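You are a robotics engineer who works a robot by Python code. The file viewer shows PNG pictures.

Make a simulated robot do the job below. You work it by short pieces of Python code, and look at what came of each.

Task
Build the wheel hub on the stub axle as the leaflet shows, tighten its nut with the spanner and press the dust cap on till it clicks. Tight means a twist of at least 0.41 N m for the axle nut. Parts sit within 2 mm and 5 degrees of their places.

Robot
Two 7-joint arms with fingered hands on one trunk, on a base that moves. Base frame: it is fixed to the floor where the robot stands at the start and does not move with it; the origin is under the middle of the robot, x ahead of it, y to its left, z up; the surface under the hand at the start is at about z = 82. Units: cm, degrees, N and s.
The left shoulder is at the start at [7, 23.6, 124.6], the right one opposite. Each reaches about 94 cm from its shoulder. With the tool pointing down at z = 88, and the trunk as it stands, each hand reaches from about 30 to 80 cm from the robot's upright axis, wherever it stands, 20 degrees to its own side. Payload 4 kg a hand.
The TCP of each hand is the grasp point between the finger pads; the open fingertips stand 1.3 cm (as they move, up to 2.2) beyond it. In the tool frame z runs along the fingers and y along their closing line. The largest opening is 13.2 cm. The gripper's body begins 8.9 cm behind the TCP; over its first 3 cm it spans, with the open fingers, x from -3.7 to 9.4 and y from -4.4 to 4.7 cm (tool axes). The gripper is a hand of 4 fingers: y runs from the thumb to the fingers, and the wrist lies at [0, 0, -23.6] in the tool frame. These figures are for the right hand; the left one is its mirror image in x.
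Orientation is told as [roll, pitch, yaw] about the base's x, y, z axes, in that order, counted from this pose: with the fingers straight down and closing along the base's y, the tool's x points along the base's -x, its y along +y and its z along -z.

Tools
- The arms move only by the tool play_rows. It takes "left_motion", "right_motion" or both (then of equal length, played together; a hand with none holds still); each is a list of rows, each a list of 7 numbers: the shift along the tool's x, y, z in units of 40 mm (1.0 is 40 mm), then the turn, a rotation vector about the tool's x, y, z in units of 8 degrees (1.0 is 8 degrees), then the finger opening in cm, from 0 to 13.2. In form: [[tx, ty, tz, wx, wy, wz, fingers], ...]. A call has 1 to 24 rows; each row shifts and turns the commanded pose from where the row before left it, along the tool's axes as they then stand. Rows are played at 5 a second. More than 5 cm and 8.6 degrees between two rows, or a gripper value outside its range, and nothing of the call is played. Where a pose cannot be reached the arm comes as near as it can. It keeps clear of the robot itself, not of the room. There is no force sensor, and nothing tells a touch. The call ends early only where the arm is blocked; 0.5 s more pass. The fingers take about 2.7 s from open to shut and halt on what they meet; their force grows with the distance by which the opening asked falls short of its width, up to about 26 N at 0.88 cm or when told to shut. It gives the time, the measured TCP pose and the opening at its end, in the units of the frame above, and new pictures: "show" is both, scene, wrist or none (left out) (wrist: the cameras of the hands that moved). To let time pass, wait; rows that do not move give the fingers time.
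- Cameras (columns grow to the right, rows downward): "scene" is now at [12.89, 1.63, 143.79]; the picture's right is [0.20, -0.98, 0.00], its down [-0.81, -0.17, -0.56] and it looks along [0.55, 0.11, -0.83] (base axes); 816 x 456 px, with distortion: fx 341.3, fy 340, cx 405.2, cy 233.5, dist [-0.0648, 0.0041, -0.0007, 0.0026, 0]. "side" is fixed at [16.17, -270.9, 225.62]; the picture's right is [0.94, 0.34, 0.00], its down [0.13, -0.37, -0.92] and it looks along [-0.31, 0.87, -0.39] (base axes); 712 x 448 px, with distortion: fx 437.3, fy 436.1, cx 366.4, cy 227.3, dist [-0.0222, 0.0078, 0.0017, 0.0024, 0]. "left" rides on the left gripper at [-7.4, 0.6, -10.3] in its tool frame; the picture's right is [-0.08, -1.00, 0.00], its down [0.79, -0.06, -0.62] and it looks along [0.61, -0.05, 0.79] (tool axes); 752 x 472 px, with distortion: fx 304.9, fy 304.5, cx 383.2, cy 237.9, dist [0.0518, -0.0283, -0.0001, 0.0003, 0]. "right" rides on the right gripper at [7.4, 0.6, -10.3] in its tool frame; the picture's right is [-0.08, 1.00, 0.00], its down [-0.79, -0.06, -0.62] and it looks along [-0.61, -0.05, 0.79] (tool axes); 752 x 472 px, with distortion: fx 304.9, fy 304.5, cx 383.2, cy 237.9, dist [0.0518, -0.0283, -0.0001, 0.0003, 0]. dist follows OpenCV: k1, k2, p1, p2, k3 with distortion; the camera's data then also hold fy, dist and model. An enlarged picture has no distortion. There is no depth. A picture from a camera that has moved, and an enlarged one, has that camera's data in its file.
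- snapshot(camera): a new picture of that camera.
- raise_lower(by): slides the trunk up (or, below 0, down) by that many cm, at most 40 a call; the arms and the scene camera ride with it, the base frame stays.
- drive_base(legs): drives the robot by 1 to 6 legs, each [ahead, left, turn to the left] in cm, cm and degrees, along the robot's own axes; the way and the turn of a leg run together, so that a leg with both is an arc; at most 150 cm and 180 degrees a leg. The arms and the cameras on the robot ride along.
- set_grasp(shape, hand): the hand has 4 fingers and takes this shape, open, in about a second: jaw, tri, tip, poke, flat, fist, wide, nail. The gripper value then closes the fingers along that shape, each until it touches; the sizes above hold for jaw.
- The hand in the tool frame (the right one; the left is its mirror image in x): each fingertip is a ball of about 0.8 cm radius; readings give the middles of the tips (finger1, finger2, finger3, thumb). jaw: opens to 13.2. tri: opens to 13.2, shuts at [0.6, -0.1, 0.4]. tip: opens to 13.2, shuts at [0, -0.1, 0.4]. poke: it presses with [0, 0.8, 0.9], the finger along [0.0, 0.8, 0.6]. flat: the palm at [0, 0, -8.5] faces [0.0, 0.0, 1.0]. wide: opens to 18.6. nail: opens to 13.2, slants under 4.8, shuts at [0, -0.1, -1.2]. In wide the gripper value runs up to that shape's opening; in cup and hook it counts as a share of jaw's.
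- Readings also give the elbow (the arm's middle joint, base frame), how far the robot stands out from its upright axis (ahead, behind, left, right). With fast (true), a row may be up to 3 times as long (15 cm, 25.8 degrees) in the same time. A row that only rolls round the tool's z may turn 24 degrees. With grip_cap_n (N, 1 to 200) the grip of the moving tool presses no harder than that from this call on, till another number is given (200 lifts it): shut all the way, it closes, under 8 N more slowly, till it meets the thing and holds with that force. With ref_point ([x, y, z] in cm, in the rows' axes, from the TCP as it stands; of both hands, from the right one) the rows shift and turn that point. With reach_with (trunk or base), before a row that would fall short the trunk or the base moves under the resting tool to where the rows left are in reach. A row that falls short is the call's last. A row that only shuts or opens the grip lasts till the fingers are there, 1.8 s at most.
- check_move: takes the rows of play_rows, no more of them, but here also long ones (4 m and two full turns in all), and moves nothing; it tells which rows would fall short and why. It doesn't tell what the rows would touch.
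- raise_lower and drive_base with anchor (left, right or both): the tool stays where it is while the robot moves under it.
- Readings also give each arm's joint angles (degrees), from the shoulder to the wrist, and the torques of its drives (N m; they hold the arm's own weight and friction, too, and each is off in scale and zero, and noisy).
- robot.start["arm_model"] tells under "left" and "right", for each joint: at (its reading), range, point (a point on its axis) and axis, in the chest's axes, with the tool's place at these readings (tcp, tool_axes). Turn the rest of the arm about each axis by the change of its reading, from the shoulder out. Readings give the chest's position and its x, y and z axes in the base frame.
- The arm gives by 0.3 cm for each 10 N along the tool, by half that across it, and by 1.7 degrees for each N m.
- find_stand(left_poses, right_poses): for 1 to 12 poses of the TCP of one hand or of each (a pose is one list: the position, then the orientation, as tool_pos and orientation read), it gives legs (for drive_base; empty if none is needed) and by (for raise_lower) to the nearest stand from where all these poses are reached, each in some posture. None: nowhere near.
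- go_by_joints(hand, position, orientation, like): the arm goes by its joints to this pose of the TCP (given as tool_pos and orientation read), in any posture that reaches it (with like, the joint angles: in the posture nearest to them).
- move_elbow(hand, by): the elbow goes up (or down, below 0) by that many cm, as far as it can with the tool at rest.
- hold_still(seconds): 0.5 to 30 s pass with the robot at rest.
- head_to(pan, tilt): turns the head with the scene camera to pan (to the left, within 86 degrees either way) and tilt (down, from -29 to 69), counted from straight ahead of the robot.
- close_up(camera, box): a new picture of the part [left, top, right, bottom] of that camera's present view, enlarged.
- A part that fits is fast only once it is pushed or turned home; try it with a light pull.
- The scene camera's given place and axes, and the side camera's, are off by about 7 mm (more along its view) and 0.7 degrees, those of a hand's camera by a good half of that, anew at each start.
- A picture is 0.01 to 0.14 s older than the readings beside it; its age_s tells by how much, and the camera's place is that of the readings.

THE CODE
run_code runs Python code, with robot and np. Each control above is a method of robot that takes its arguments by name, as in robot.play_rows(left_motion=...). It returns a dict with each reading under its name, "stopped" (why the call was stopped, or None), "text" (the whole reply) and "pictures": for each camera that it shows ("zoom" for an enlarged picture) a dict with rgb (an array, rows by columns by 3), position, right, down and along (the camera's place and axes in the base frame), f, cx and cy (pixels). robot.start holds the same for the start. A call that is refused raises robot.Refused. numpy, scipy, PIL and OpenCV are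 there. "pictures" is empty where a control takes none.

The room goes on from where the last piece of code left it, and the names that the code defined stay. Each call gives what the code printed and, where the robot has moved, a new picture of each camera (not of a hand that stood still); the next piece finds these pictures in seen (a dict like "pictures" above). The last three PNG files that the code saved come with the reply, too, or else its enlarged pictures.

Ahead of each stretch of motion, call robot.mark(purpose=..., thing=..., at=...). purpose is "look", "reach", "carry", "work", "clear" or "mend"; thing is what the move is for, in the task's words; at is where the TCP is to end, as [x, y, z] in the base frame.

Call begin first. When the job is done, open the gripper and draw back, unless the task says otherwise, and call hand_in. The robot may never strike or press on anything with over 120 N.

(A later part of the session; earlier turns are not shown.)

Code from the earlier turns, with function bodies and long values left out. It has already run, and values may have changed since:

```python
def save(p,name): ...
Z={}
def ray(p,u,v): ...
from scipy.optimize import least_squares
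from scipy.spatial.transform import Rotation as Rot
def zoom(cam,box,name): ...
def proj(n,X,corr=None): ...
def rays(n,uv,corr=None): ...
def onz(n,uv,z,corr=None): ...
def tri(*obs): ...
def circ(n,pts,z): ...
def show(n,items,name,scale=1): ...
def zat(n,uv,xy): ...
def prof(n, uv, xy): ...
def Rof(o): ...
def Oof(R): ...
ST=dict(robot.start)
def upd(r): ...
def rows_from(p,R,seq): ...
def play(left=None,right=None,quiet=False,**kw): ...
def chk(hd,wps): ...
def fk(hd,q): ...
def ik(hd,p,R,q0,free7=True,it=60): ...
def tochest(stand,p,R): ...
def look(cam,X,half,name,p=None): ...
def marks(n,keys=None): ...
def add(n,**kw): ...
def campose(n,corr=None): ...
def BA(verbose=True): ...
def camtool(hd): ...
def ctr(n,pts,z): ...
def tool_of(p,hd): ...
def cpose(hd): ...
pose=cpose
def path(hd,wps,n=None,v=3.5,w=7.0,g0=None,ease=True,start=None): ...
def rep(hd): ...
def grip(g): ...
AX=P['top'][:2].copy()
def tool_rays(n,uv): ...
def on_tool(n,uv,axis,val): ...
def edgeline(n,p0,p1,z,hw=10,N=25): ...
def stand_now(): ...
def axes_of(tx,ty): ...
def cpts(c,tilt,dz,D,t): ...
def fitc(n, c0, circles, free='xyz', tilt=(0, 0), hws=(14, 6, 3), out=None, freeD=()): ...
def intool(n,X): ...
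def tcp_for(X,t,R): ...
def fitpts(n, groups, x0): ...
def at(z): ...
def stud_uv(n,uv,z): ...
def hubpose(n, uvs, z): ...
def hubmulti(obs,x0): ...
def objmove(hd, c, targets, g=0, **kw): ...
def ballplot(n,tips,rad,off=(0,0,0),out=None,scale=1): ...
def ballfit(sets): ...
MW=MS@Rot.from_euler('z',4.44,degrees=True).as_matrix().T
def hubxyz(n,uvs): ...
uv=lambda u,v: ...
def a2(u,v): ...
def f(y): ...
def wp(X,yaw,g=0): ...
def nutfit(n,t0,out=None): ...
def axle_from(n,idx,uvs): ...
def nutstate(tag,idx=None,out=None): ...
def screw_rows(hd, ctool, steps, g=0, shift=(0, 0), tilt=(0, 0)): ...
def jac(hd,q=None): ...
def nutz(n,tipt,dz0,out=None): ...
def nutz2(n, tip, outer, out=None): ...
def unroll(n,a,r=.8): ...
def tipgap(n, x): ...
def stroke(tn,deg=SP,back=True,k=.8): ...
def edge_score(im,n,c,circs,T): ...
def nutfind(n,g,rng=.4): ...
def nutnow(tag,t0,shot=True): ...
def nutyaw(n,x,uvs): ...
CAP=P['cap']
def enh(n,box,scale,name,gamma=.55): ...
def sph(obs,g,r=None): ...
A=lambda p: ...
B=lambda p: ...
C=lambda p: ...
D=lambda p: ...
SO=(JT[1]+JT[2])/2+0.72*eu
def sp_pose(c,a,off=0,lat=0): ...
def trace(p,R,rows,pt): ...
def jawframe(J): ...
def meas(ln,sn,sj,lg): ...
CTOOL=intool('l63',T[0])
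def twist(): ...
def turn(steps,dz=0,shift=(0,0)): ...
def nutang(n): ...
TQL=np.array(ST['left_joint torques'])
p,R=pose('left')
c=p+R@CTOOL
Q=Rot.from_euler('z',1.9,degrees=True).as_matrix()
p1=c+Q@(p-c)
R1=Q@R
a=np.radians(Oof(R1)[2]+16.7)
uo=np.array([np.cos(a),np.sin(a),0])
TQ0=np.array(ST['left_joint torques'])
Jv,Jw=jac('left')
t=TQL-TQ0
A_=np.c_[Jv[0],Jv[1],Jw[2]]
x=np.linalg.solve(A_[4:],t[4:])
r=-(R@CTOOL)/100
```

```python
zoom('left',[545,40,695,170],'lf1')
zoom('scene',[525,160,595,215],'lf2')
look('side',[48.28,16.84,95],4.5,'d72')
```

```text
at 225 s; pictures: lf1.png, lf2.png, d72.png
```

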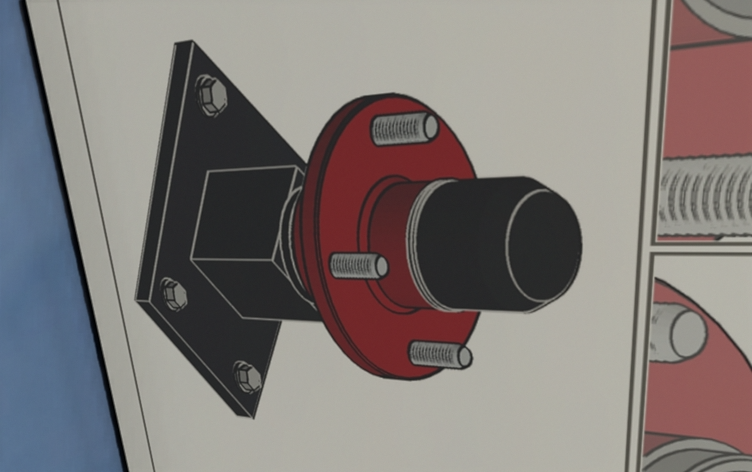

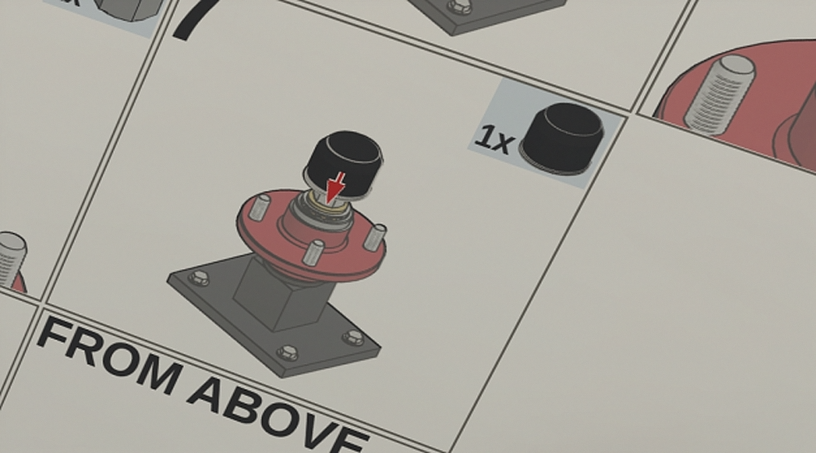

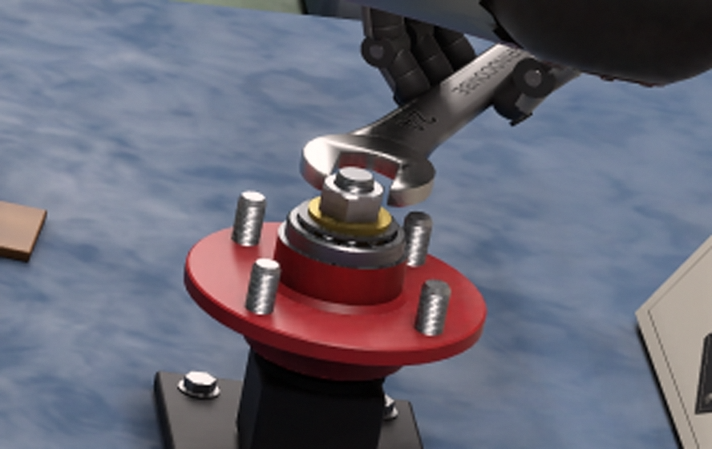

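```python
g=onz('r31',(396,259),85.6)
xr=fitc('r31',g,[(0,4.35)],'xy',hws=(14,6,3),freeD=(0,))
xs=fitc('s71',CAP,[(0,4.35,[(150,290)])],'xy',hws=(14,6,3),out='b.png')
T=tri(('r31',*proj('r31',xr[:3])),('s71',*proj('s71',xs[:3])));print(T)
xr=fitc('r31',T[0],[(0,4.35)],'xy',hws=(14,6,3),freeD=(0,))
for dz in (-.5,-.6,-.7,-.8):
    x2=fitc('r31',xr[:3]+[0,0,dz],[(0,5.35,[(-30,210)])],'xy',hws=(14,6,3),freeD=(0,))
for dz in (-3.3,-3.45,-3.6):
    x2=fitc('r31',xr[:3]+[0,0,dz],[(0,5.65,[(15,70),(110,165)])],'xy',hws=(8,4,2),freeD=(0,),out='a.png')
print(intool('r31',xr[:3]));rep('right')
```

```text
r31 c [ 68.815 -16.795  85.6  ] tilt [0. 0.] D [4.424] med 0.19 N 90
s71 c [ 68.948 -16.951  85.601] tilt [0. 0.] D [4.35] med 0.01 N 26
(array([ 68.77, -16.85,  85.8 ]), [0.02, 0.02])
r31 c [ 68.753 -16.861  85.8  ] tilt [0. 0.] D [4.37] med 0.15 N 90
r31 c [ 68.662 -16.958  85.3  ] tilt [0. 0.] D [5.253] med 0.04 N 60
r31 c [ 68.691 -16.926  85.2  ] tilt [0. 0.] D [5.285] med 0.03 N 60
r31 c [ 68.721 -16.895  85.1  ] tilt [0. 0.] D [5.319] med 0.03 N 60
r31 c [ 68.751 -16.863  85.   ] tilt [0. 0.] D [5.351] med 0.04 N 60
r31 c [ 68.631 -16.991  82.5  ] tilt [0. 0.] D [5.407] med 0.04 N 26
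r31 c [ 68.668 -16.951  82.35 ] tilt [0. 0.] D [5.451] med 0.03 N 26
r31 c [ 68.706 -16.911  82.2  ] tilt [0. 0.] D [5.494] med 0.02 N 26
[0.282 0.159 5.434]
right cam-pose [ 69.04 -16.73  91.23] [-0.22  0.06 50.03] | read [69.05, -16.77, 91.15] [-0.1, 0.0, 50.3] gap 7.11 
  tips [[2.28, 4.39, 0.51], [0.11, 4.45, 0.5], [-2.27, 4.38, 0.47], [0.0, -4.47, 0.3]] 
  q [120.5, 66.1, -133.8, 104.0, -72.1, 7.4, 5.2] tq [12.4, -8.58, 8.27, -2.54, 0.23, 0.11, -0.17]
at 225 s; pictures: b.png, a.png
```

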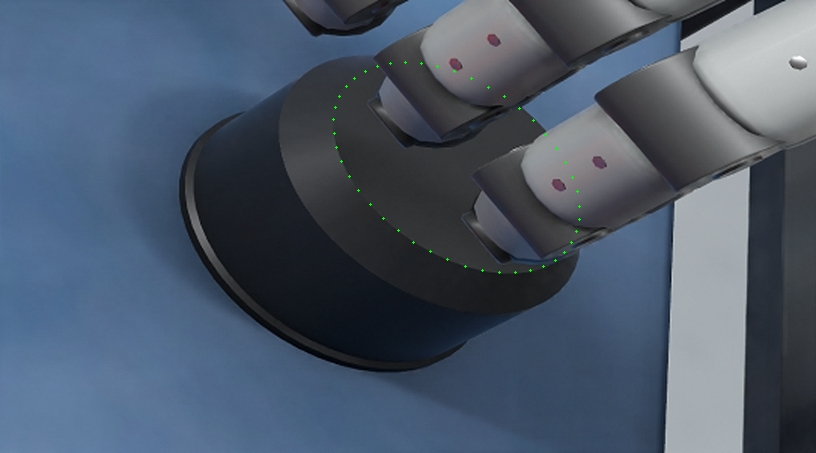

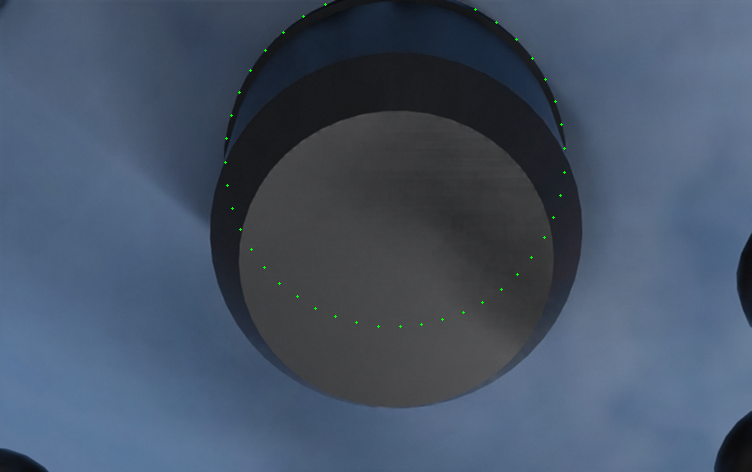

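```python
CAPT=xr[:3].copy()
p,R=pose('left');o=Oof(R)
Rf=Rof((2.2,-.3,2.1));q=np.array([44.85,45.6,0])-Rf@np.array([11.15,-.69,.15]);q[2]=83.75;print(q)
robot.mark(purpose='carry',thing='spanner',at=[float(v) for v in q])
rl=path('left',[((55,36.5,96.2),(3,-.3,50),0),((55.8,44.5,90.5),(2.5,-.3,16),0),((q[0],q[1]-.1,85.3),(2.2,-.3,3),0),(q,(2.2,-.3,2.1),0)],start=(p,R),v=2.0,w=5)
T=trace(p,R,rl,SO);print(np.c_[np.hypot(*(T[:,:2]-AX).T),T[:,2]].round(1).tolist())
T=trace(p,R,rl,np.array([-14.5,.2,.9]));print(T.round(1).tolist())
pr,Rr=tool_of(Z['r31'],'right');Rg=Rof((0,0,50));qr=tcp_for(CAPT,(-.2,0,-1.35),Rg);print(qr)
rr=path('right',[((qr[0],qr[1],88.0),(0,0,50),7.0),(qr,(0,0,50),6.4)],start=(pr,Rr),n=len(rl))
play(left=rl,right=rr)
zoom('left',[260,110,510,270],'l73')
look('scene',[56.5,46.5,82.5],9,'s73')
look('right',CAPT,4,'r32')
```

```text
[55.96638145 46.69181195 83.75      ]
[[4.9, 96.2], [7.0, 96.1], [9.2, 96.0], [11.3, 95.9], [13.3, 95.5], [15.2, 94.9], [17.1, 94.2], [18.9, 93.3], [20.6, 92.4], [22.4, 91.3], [24.1, 90.2], [25.8, 88.8], [27.4, 87.2], [28.5, 85.4], [28.8, 84.1], [28.9, 83.5]]
[[61.1, 44.7, 95.6], [62.3, 46.1, 95.5], [63.5, 47.3, 95.4], [64.7, 48.1, 95.3], [65.7, 48.7, 94.9], [66.6, 49.0, 94.3], [67.4, 49.2, 93.6], [68.1, 49.2, 92.7], [68.7, 49.1, 91.8], [69.3, 48.9, 90.7], [69.7, 48.7, 89.6], [70.1, 48.4, 88.2], [70.3, 48.0, 86.6], [70.4, 47.6, 84.8], [70.4, 47.5, 83.5], [70.5, 47.5, 82.9]]
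[ 68.62410901 -17.01383273  84.45      ]
t 228.6 chest [9.49, 7.56, 124.44] rows 16
left cam-pose [55.85 46.71 83.8 ] [ 2.47 -0.49  2.4 ] | read [55.89, 46.89, 83.95] [2.4, -0.6, 2.4] gap 1.95 
  tips [[-2.35, 1.76, 0.46], [-0.03, 1.85, 0.53], [2.38, 1.82, 0.6], [0.01, -1.88, 0.3]] 
  q [102.1, 26.0, -127.8, 88.5, -59.0, 9.3, -136.5] tq [22.73, -0.23, 9.28, -1.71, -0.04, -0.14, 0.0]
right cam-pose [ 68.68 -17.    84.36] [ 0.4  -0.25 50.15] | read [68.58, -17.11, 84.27] [0.4, 0.0, 50.1] gap 6.46 
  tips [[2.32, 4.01, 0.56], [-0.02, 4.04, 0.49], [-2.26, 3.98, 0.55], [0.05, -4.1, 0.36]] 
  q [105.9, 67.1, -127.1, 100.7, -66.6, 2.1, 2.6] tq [11.94, -4.52, 8.04, -1.95, 0.27, 0.09, -0.22]
at 229 s; pictures: scene, right, left, side, l73.png, s73.png, r32.png
```

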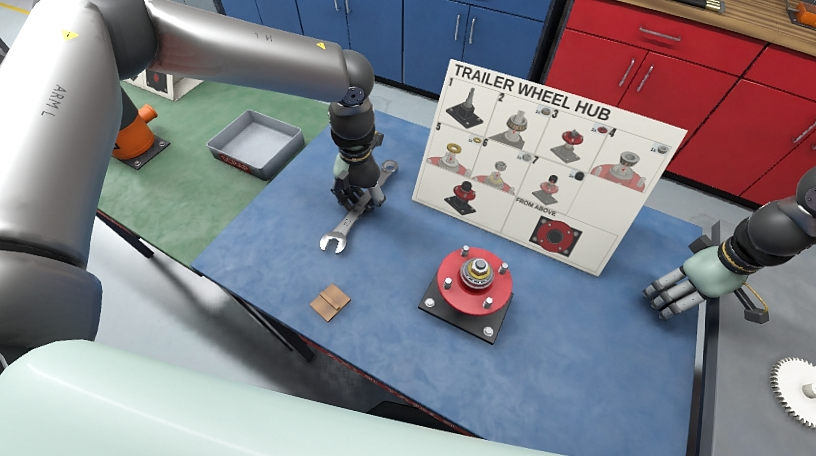

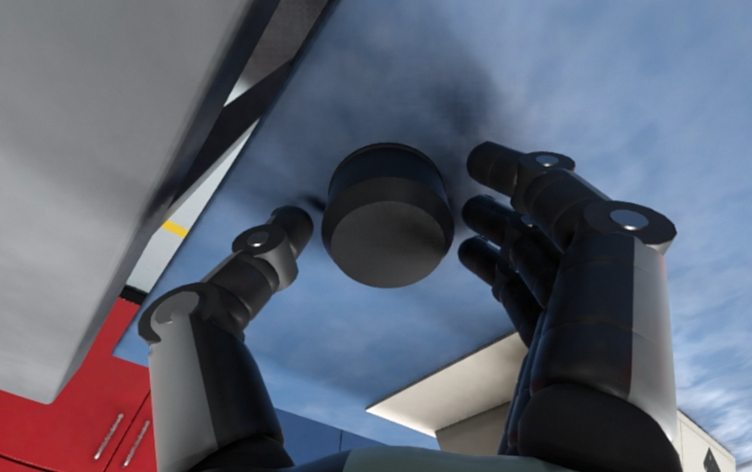

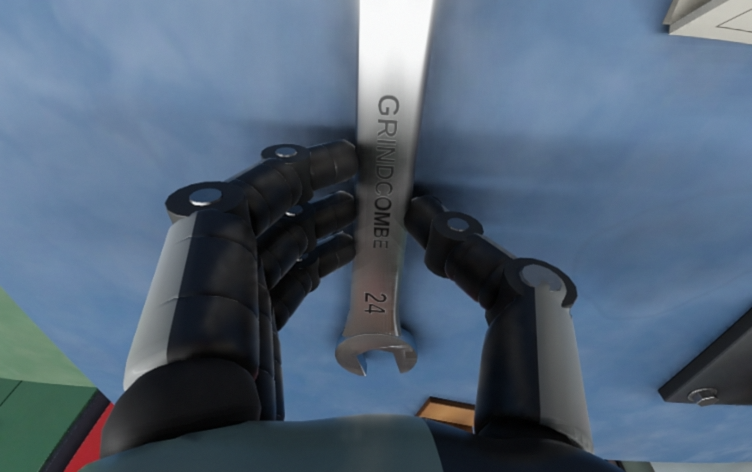

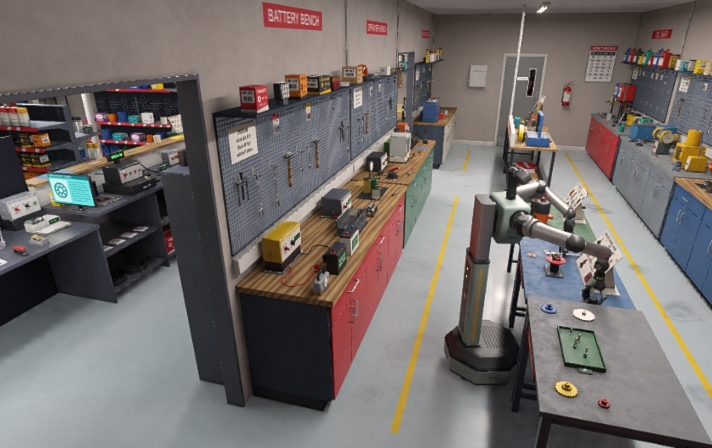

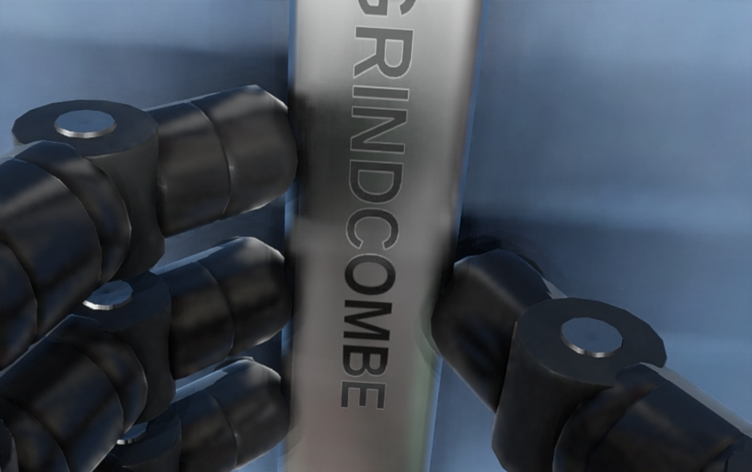

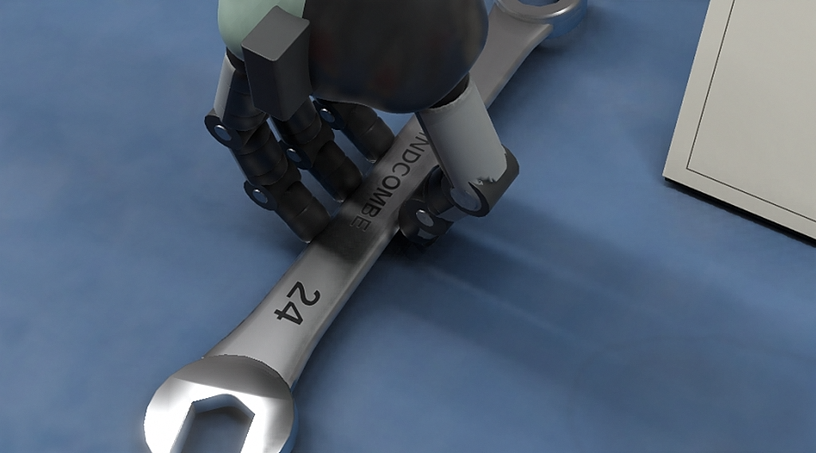

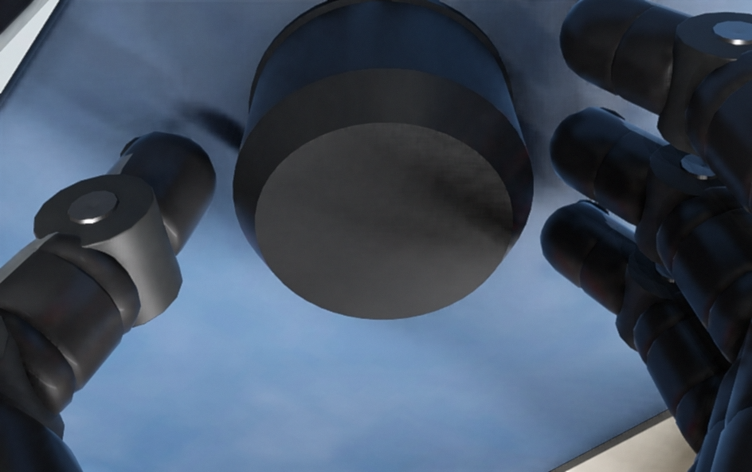

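```python
xc=fitc('r32',onz('r32',(384,215),85.75),[(0,4.37),(-.8,5.35,[(-20,200)])],'xyz',hws=(14,6,3),out='a.png');ct=intool('r32',xc[:3]);print('cap in tool',ct)
p,R=pose('left')
robot.mark(purpose='carry',thing='spanner',at=[float(p[0]),float(p[1]),float(p[2]-.4)])
rl=rows_from(p,R,[(p+[0,0,-.25],R,0),(p+[0,0,-.4],R,0),(p+[0,0,-.4],R,2.3),(p+[0,0,-.4],R,2.8),(p+[0,0,-.3],R,3.7),(p+[0,0,-.3],R,3.7)])
d=ct-np.array([-.2,0,ct[2]])
rr=[[d[0]/4,d[1]/4,0,0,0,0,6.0],[0,0,0,0,0,0,5.6]]+grip(0)*4
play(left=rl,right=rr,grip_cap_n=20)
look('scene',[56.5,46.5,82.5],12,'s74')
look('right',CAPT,4,'r33')
```

```text
r32 c [ 68.794 -16.81   85.733] tilt [0. 0.] D [4.37 5.35] med 0.16 N 145
cap in tool [-0.225  0.048 -1.373]
t 231.2 chest [9.47, 7.53, 124.44] rows 6
left cam-pose [56.04 46.73 83.46] [ 2.45 -0.53  2.51] | read [55.92, 46.68, 83.57] [2.4, -0.7, 2.4] gap 3.96 
  tips [[-2.27, 2.63, 0.48], [0.0, 2.76, 0.61], [2.26, 2.55, 0.49], [0.0, -3.1, 0.43]] 
  q [101.8, 25.9, -127.8, 88.3, -58.8, 9.2, -136.5] tq [21.27, -0.02, 8.34, -1.97, -0.09, -0.17, -0.04]
right cam-pose [ 68.67 -17.02  84.35] [ 0.41 -0.26 50.14] | read [68.57, -17.13, 84.26] [0.4, 0.0, 50.1] gap 4.3 
  tips [[2.25, 2.34, 0.48], [0.0, 3.24, 0.57], [-2.33, 2.35, 0.44], [-0.02, -3.25, 0.27]] 
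  q [105.8, 67.1, -127.1, 100.6, -66.6, 2.1, 2.6] tq [12.57, -4.75, 8.44, -1.58, 0.17, 0.07, -0.18]
at 231 s; pictures: scene, right, left, side, a.png, s74.png, r33.png
```

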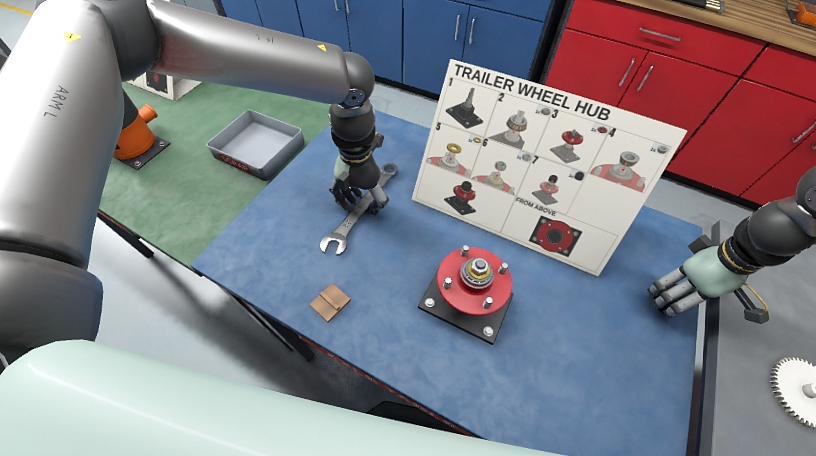

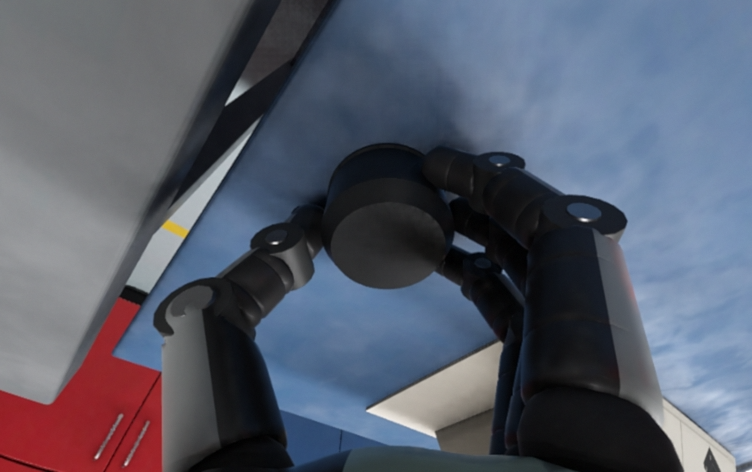

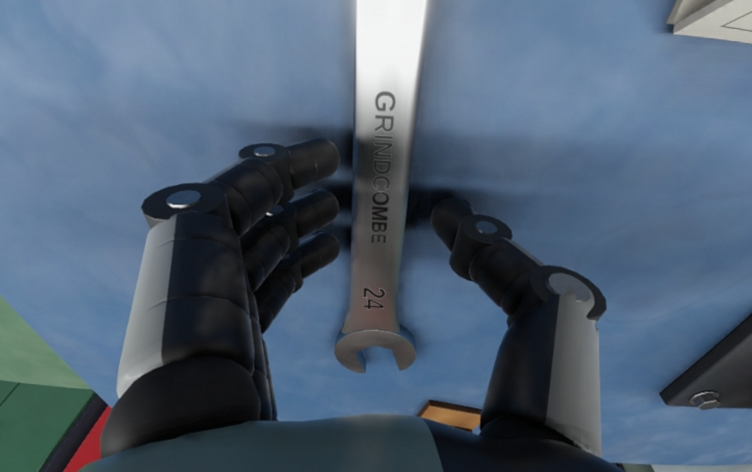

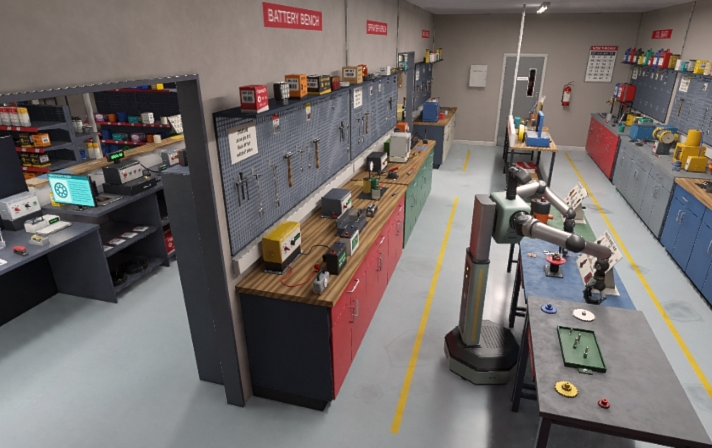

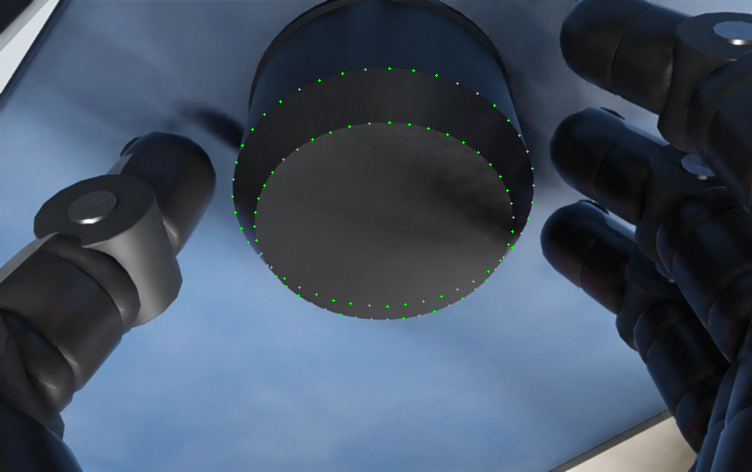

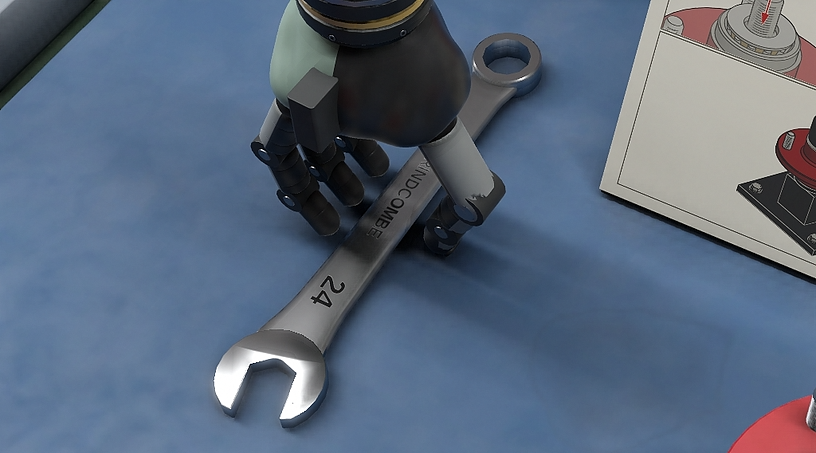

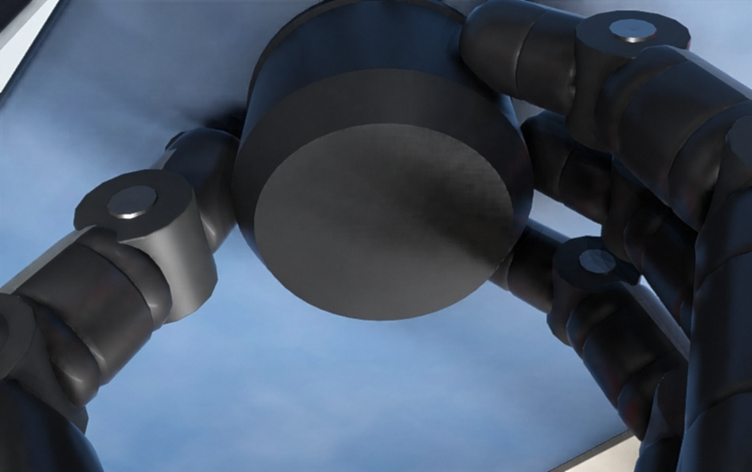

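```python
xc=fitc('r33',xc[:3],[(0,4.37),(-.8,5.35,[(50,170)])],'xyz',hws=(8,4,2));CT_=intool('r33',xc[:3]);print('cap in tool',CT_)
pr,Rr=tool_of(Z['r33'],'right');orr=Oof(Rr);CAX=Rr.T@np.array([0,0,1.])
Rt=Rof((orr[0],orr[1],22));qt=tcp_for((48.25,16.85,101.8),CT_,Rt);print(qt)
robot.mark(purpose='carry',thing='dust cap',at=[float(v) for v in qt])
rr=path('right',[((68.2,-16.7,88),orr,0),((60,-7,98.5),(orr[0],orr[1],40),0),((50,12.5,101.5),(orr[0],orr[1],25),0),(qt,Oof(Rt),0)],start=(pr,Rr),v=3.2)
p,R=pose('left')
rl=path('left',[((55.9,46.8,86.5),(1.5,0,2.5),4.5),((50,49,95),(0,0,8),8),((44,50,100),(0,0,12),10)],start=(p,R),n=len(rr))
play(left=rl,right=rr)
zoom('right',[230,20,560,310],'r34')
look('scene',[48.3,16.8,96.5],6,'s75')
```

```text
r33 c [ 68.777 -16.829  85.786] tilt [0. 0.] D [4.37 5.35] med 0.23 N 115
cap in tool [-0.221  0.055 -1.435]
[ 48.06787599  16.72822448 100.36365305]
t 235.8 chest [9.3, 7.72, 124.37] rows 17
left cam-pose [ 44.1   50.01 100.2 ] [-0.32  0.21 11.53] | read [43.85, 50.05, 100.37] [-0.3, 0.1, 11.5] gap 9.87 
  tips [[-2.26, 5.76, 0.57], [-0.03, 5.82, 0.55], [2.35, 5.83, 0.49], [-0.04, -5.89, 0.36]] 
  q [124.6, 49.3, -122.4, 116.0, -75.7, 17.5, -126.9] tq [14.73, -5.9, 8.89, -2.77, 0.08, -0.05, -0.03]
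right cam-pose [ 48.13  16.63 100.18] [-0.06 -0.5  22.18] | read [48.16, 16.69, 100.23] [0.0, -0.5, 22.3] gap 4.25 
  tips [[2.25, 2.34, 0.48], [0.0, 3.24, 0.57], [-2.33, 2.35, 0.44], [-0.02, -3.25, 0.27]] 
  q [120.3, 19.9, -108.9, 124.6, -67.4, 18.3, 102.3] tq [14.63, 0.3, 7.08, -4.13, 0.2, 0.12, -0.19]
at 236 s; pictures: scene, right, left, side, r34.png, s75.png
```

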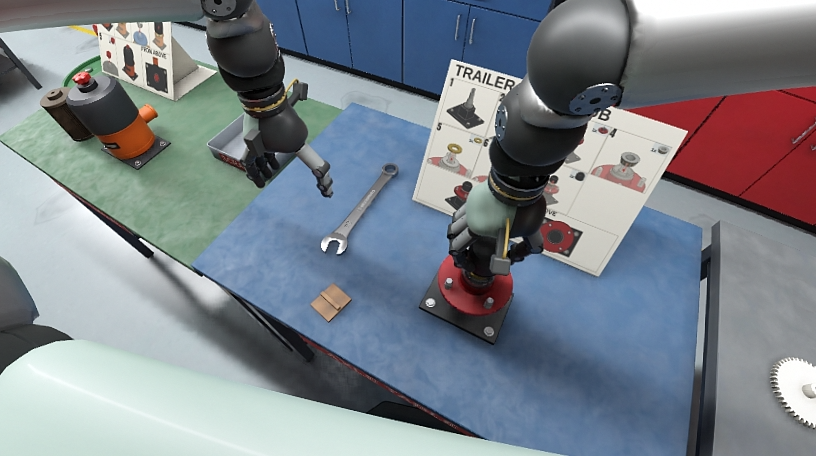

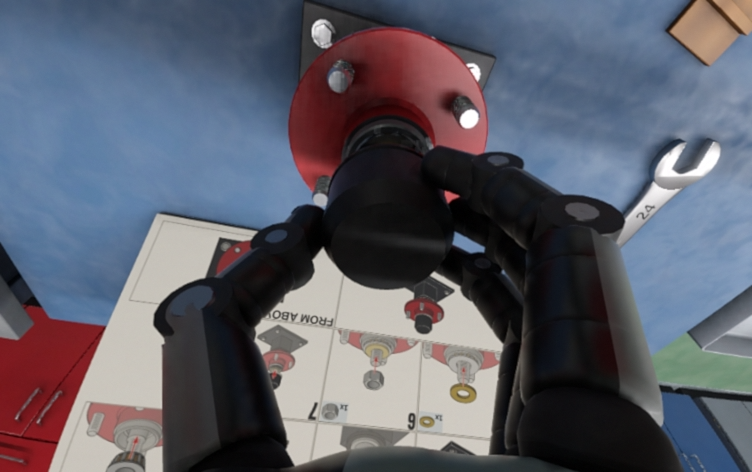

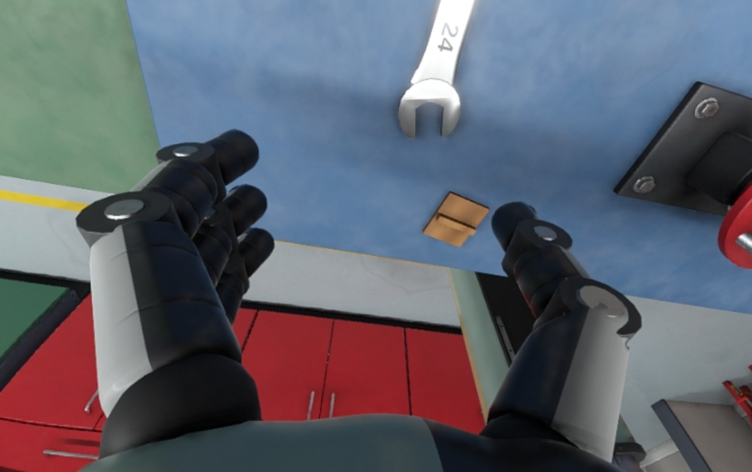

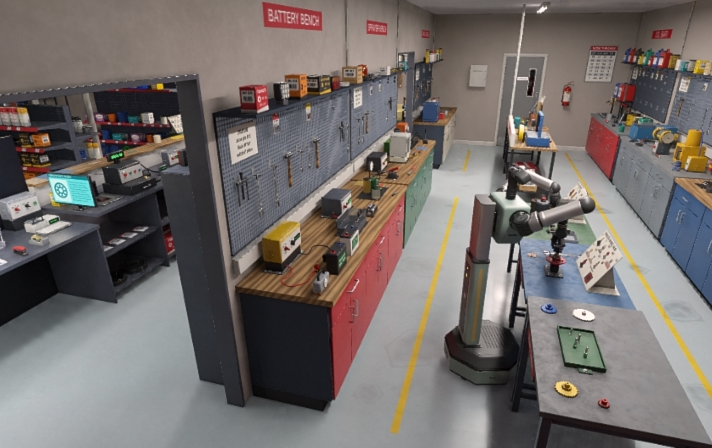

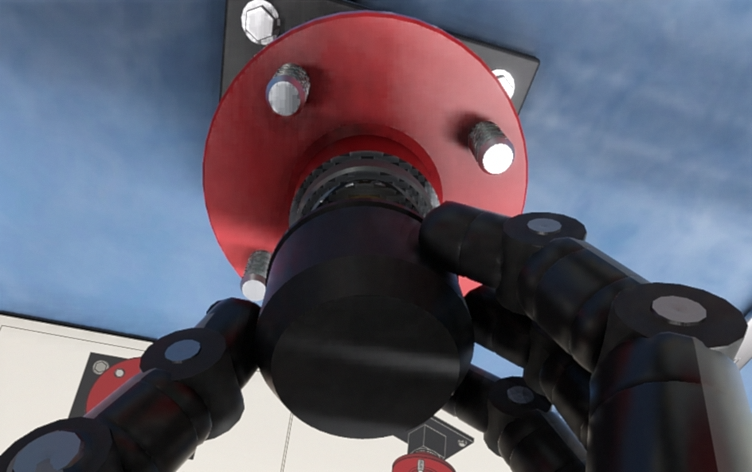

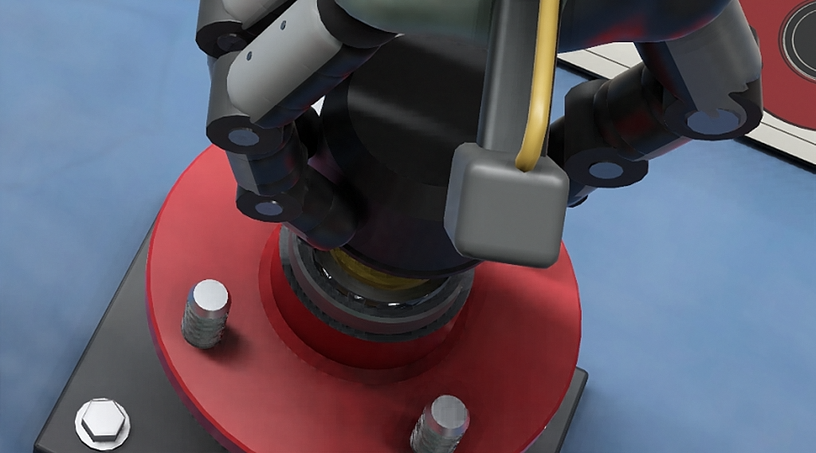

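```python
print(MW.round(2))
zoom('right',[280,40,510,215],'r35')
def hubfit(n,uvs):
    U=np.array([stud_uv(n,u,93.9)[0] for u in uvs])
    G=onz(n,U,93.9);idx=[int(np.argmin(np.linalg.norm(MW[:,:2]+AX-g[:2],axis=1))) for g in np.atleast_2d(G)]
    def f(y): return (proj(n,y[:3]+MW[idx]@Rot.from_euler('z',y[3],degrees=True).as_matrix().T)-U).ravel()
    s=least_squares(f,np.r_[AX,93.9,0]);print(n,'stud-plane centre',s.x.round(3),'res',s.fun.round(1));return s.x
hx=hubfit('r34',[(285,99),(498,158),(253,290)])
xf=fitc('r34',np.r_[hx[:2],91.6],[(0,12.28,[(-5,200)])],'xyz',hws=(14,6,3),out='a.png')
pp,RR=tool_of(Z['r34'],'right')
xc=fitc('r34',pp+RR@CT_,[(0,4.37),(-.8,5.35,[(50,170)]),(-3.62,5.56,[(65,160)])],'xyzab',hws=(5,3,2),out='b.png',freeD=(2,))
print('cap in tool',intool('r34',xc[:3]),'pred',(pp+RR@CT_).round(3))
```

```text
[[ 3.19  3.73  0.  ]
 [ 3.73 -3.19  0.  ]
 [-3.73  3.19  0.  ]
 [-3.19 -3.73  0.  ]]
r34 stud-plane centre [48.324 16.841 93.891 -1.456] res [-0.2  0.1  0.2  0.1  0.1 -0.2]
r34 c [48.277 16.78  91.576] tilt [0. 0.] D [12.28] med 0.62 N 48
r34 c [ 48.328  16.761 101.607] tilt [-0.7 -0.9] D [4.37  5.35  5.519] med 0.15 N 115
cap in tool [-0.241  0.047 -1.43 ] pred [ 48.306  16.761 101.612]
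at 236 s; pictures: r35.png, a.png, b.png
```

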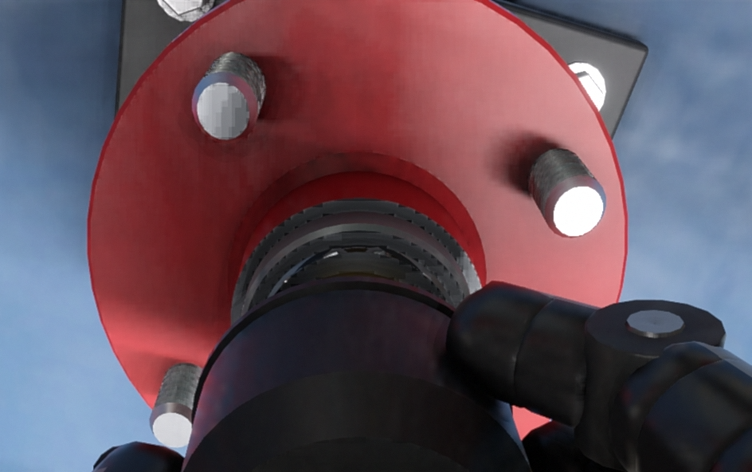

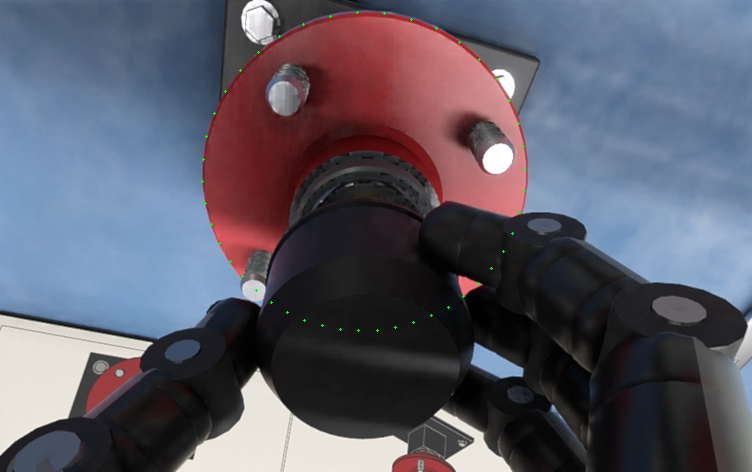

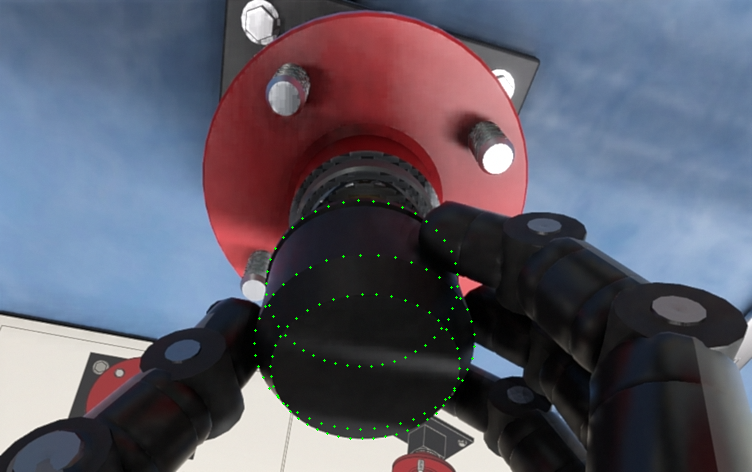

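```python
Rt=Rof((0.45,-0.15,22.2));qt=tcp_for((48.31,16.825,98.68),CT_,Rt)
robot.mark(purpose='carry',thing='dust cap',at=[float(v) for v in qt])
play(right=rows_from(pp,RR,[(np.r_[qt[:2],pp[2]-a*(pp[2]-qt[2])],Rt,0) for a in (.2,.55,.85,1)]))
zoom('right',[230,40,560,310],'r36')
zoom('right',[290,90,490,230],'r37')
look('side',[48.28,16.84,95.5],4.5,'d76')
```

```text
t 236.9 chest [9.3, 7.76, 124.37] rows 4
right cam-pose [47.97 16.74 97.18] [ 0.61  0.17 22.06] | read [47.92, 16.71, 97.1] [0.6, 0.1, 22.0] gap 4.24 
  tips [[2.25, 2.34, 0.48], [0.0, 3.24, 0.57], [-2.33, 2.35, 0.44], [-0.02, -3.25, 0.27]] 
  q [116.4, 19.5, -110.8, 124.2, -66.0, 14.2, 102.0] tq [14.28, 0.59, 7.38, -3.8, 0.3, 0.08, -0.26]
at 237 s; pictures: scene, right, side, r36.png, r37.png, d76.png
```

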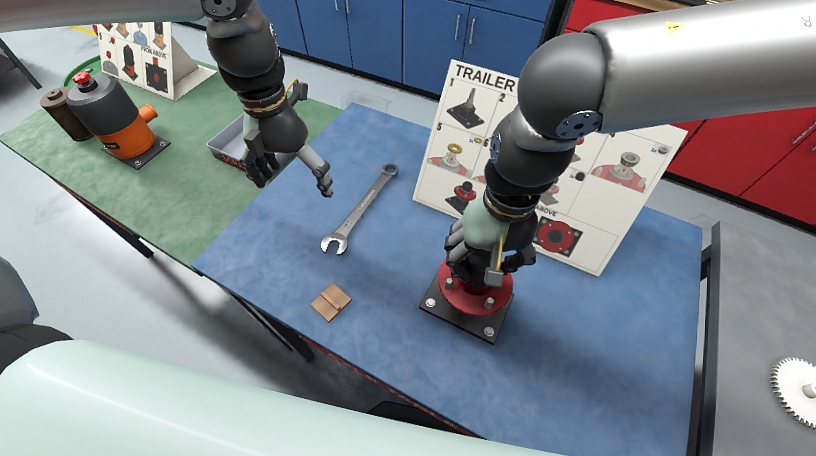

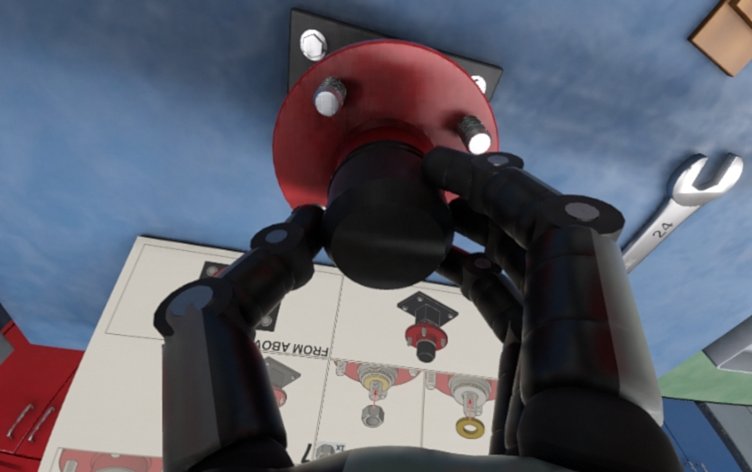

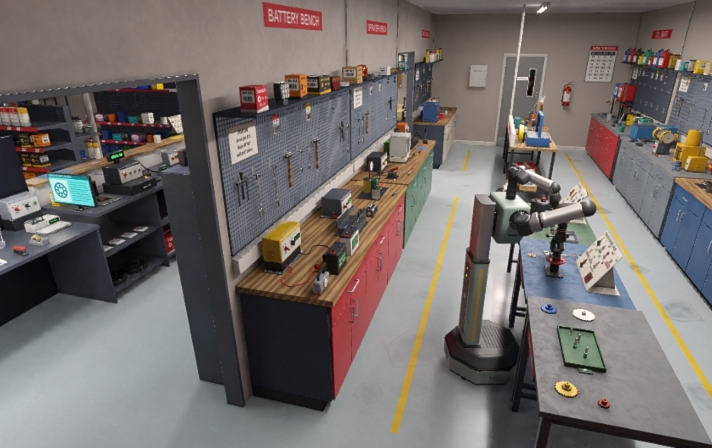

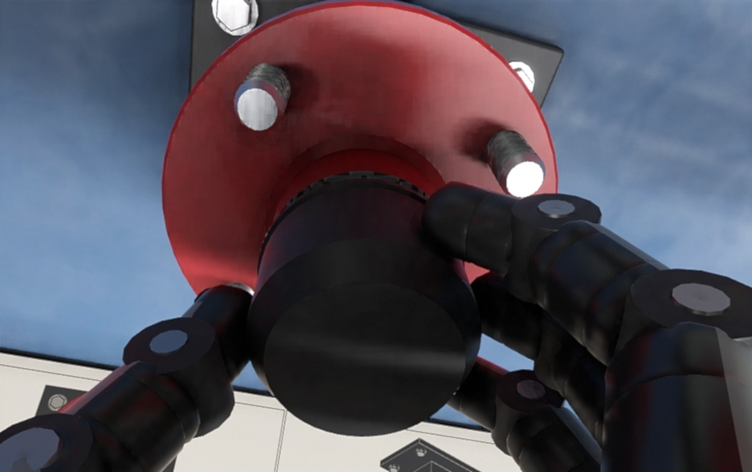

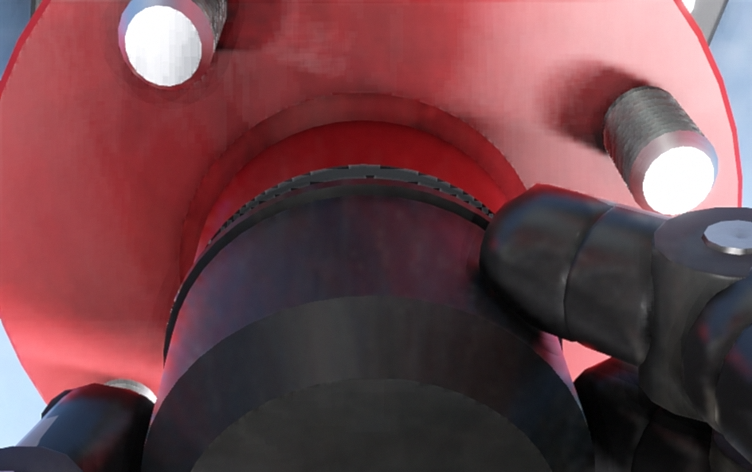

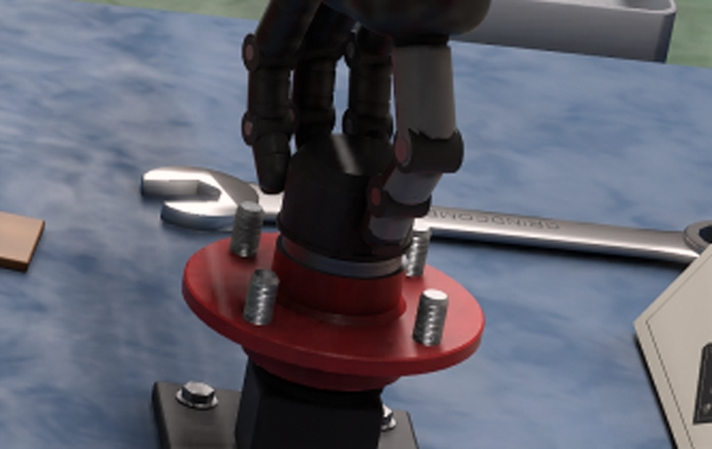

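```python
TR0=np.array(ST['right_joint torques'])
def capstate(n,uvs,n2=None):
    hx=hubfit(n,uvs)
    xf=fitc(n,np.r_[hx[:2],hx[2]-2.315],[(0,12.28,[(15,200)])],'xyz',hws=(10,6,3))
    pp,RR=tool_of(Z[n],'right')
    xc=fitc(n,pp+RR@CT_,[(0,4.37),(-.8,5.35,[(50,170)]),(-3.62,5.52,[(65,160)])],'xyzab',hws=(6,3,2),out='b.png')
    bot=xc[:3]-3.76*axes_of(*xc[3:5])[:,2]
    print('cap in tool',intool(n,xc[:3]),'| top - hub',(xc[:3]-hx[:3]).round(3),'bottom - hub',(bot-hx[:3]).round(3),'top z',round(xc[2]-hx[2]+93.9,3))
    return hx,xc,pp,RR
hx,xc,pp,RR=capstate('r36',[(257,110),(525,178)])
```

```text
r36 stud-plane centre [48.314 16.9   93.922 -1.319] res [-0.  0.  0.  0.]
r36 c [48.317 16.845 91.633] tilt [0. 0.] D [12.28] med 0.45 N 43
r36 c [48.185 16.865 98.611] tilt [-0.2  0. ] D [4.37 5.35 5.52] med 0.08 N 120
cap in tool [-0.239  0.05  -1.429] | top - hub [-0.129 -0.035  4.689] bottom - hub [-0.13  -0.051  0.929] top z 98.589
at 237 s; pictures: b.png
```

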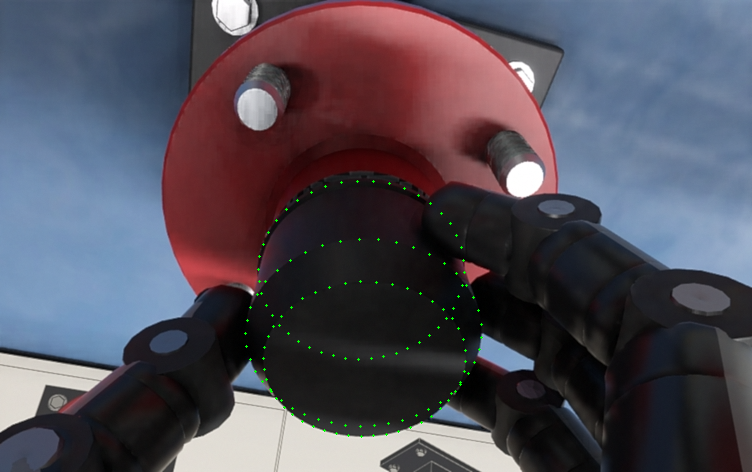

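```python
def rforce():
    Jv,Jw=jac('right');t=np.array(ST['right_joint torques'])-TR0;w=np.array([1/.6,1/.5,1/.5,1/.3,1/.1,1/.1,1/.05])
    F=np.linalg.lstsq(Jv.T*w[:,None],t*w,rcond=None)[0];print('hand exerts',F.round(1),'tips z',[t_[2] for t_ in ST['right_fingertips']]);return F
d=np.array([.125,.035,0])
robot.mark(purpose='work',thing='dust cap',at=[float(v) for v in pp+d+[0,0,-.8]])
play(right=rows_from(pp,RR,[(pp+d+[0,0,-z],RR,0) for z in (.08,.35,.6)]))
rforce()
zoom('right',[230,40,560,310],'r38')
hx,xc,pp,RR=capstate('r38',[(255,117),(529,186)])
look('side',[48.28,16.84,95.5],4.5,'d77')
```

```text
t 237.9 chest [9.44, 7.7, 124.65] rows 3
right cam-pose [47.97 16.85 96.41] [ 0.62  0.23 21.91] | read [47.85, 16.69, 96.41] [0.6, 0.1, 22.0] gap 4.24 
  tips [[2.25, 2.34, 0.48], [0.0, 3.24, 0.57], [-2.33, 2.35, 0.44], [-0.02, -3.25, 0.27]] 
  q [116.2, 19.0, -112.0, 124.0, -65.0, 13.4, 102.1] tq [14.16, -0.35, 7.46, -3.28, 0.37, 0.07, -0.13]
hand exerts [-0.4  0.1 -1.1] tips z [0.48, 0.57, 0.44, 0.27]
r38 stud-plane centre [48.278 16.981 93.702 -1.215] res [-0. -0.  0. -0.]
r38 c [48.311 16.94  91.504] tilt [0. 0.] D [12.28] med 0.51 N 43
r38 c [48.154 16.965 97.877] tilt [-0.3  0.6] D [4.37 5.35 5.52] med 0.25 N 117
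cap in tool [-0.209  0.053 -1.472] | top - hub [-0.124 -0.016  4.176] bottom - hub [-0.167 -0.037  0.416] top z 98.076
at 238 s; pictures: scene, right, side, r38.png, b.png, d77.png
```

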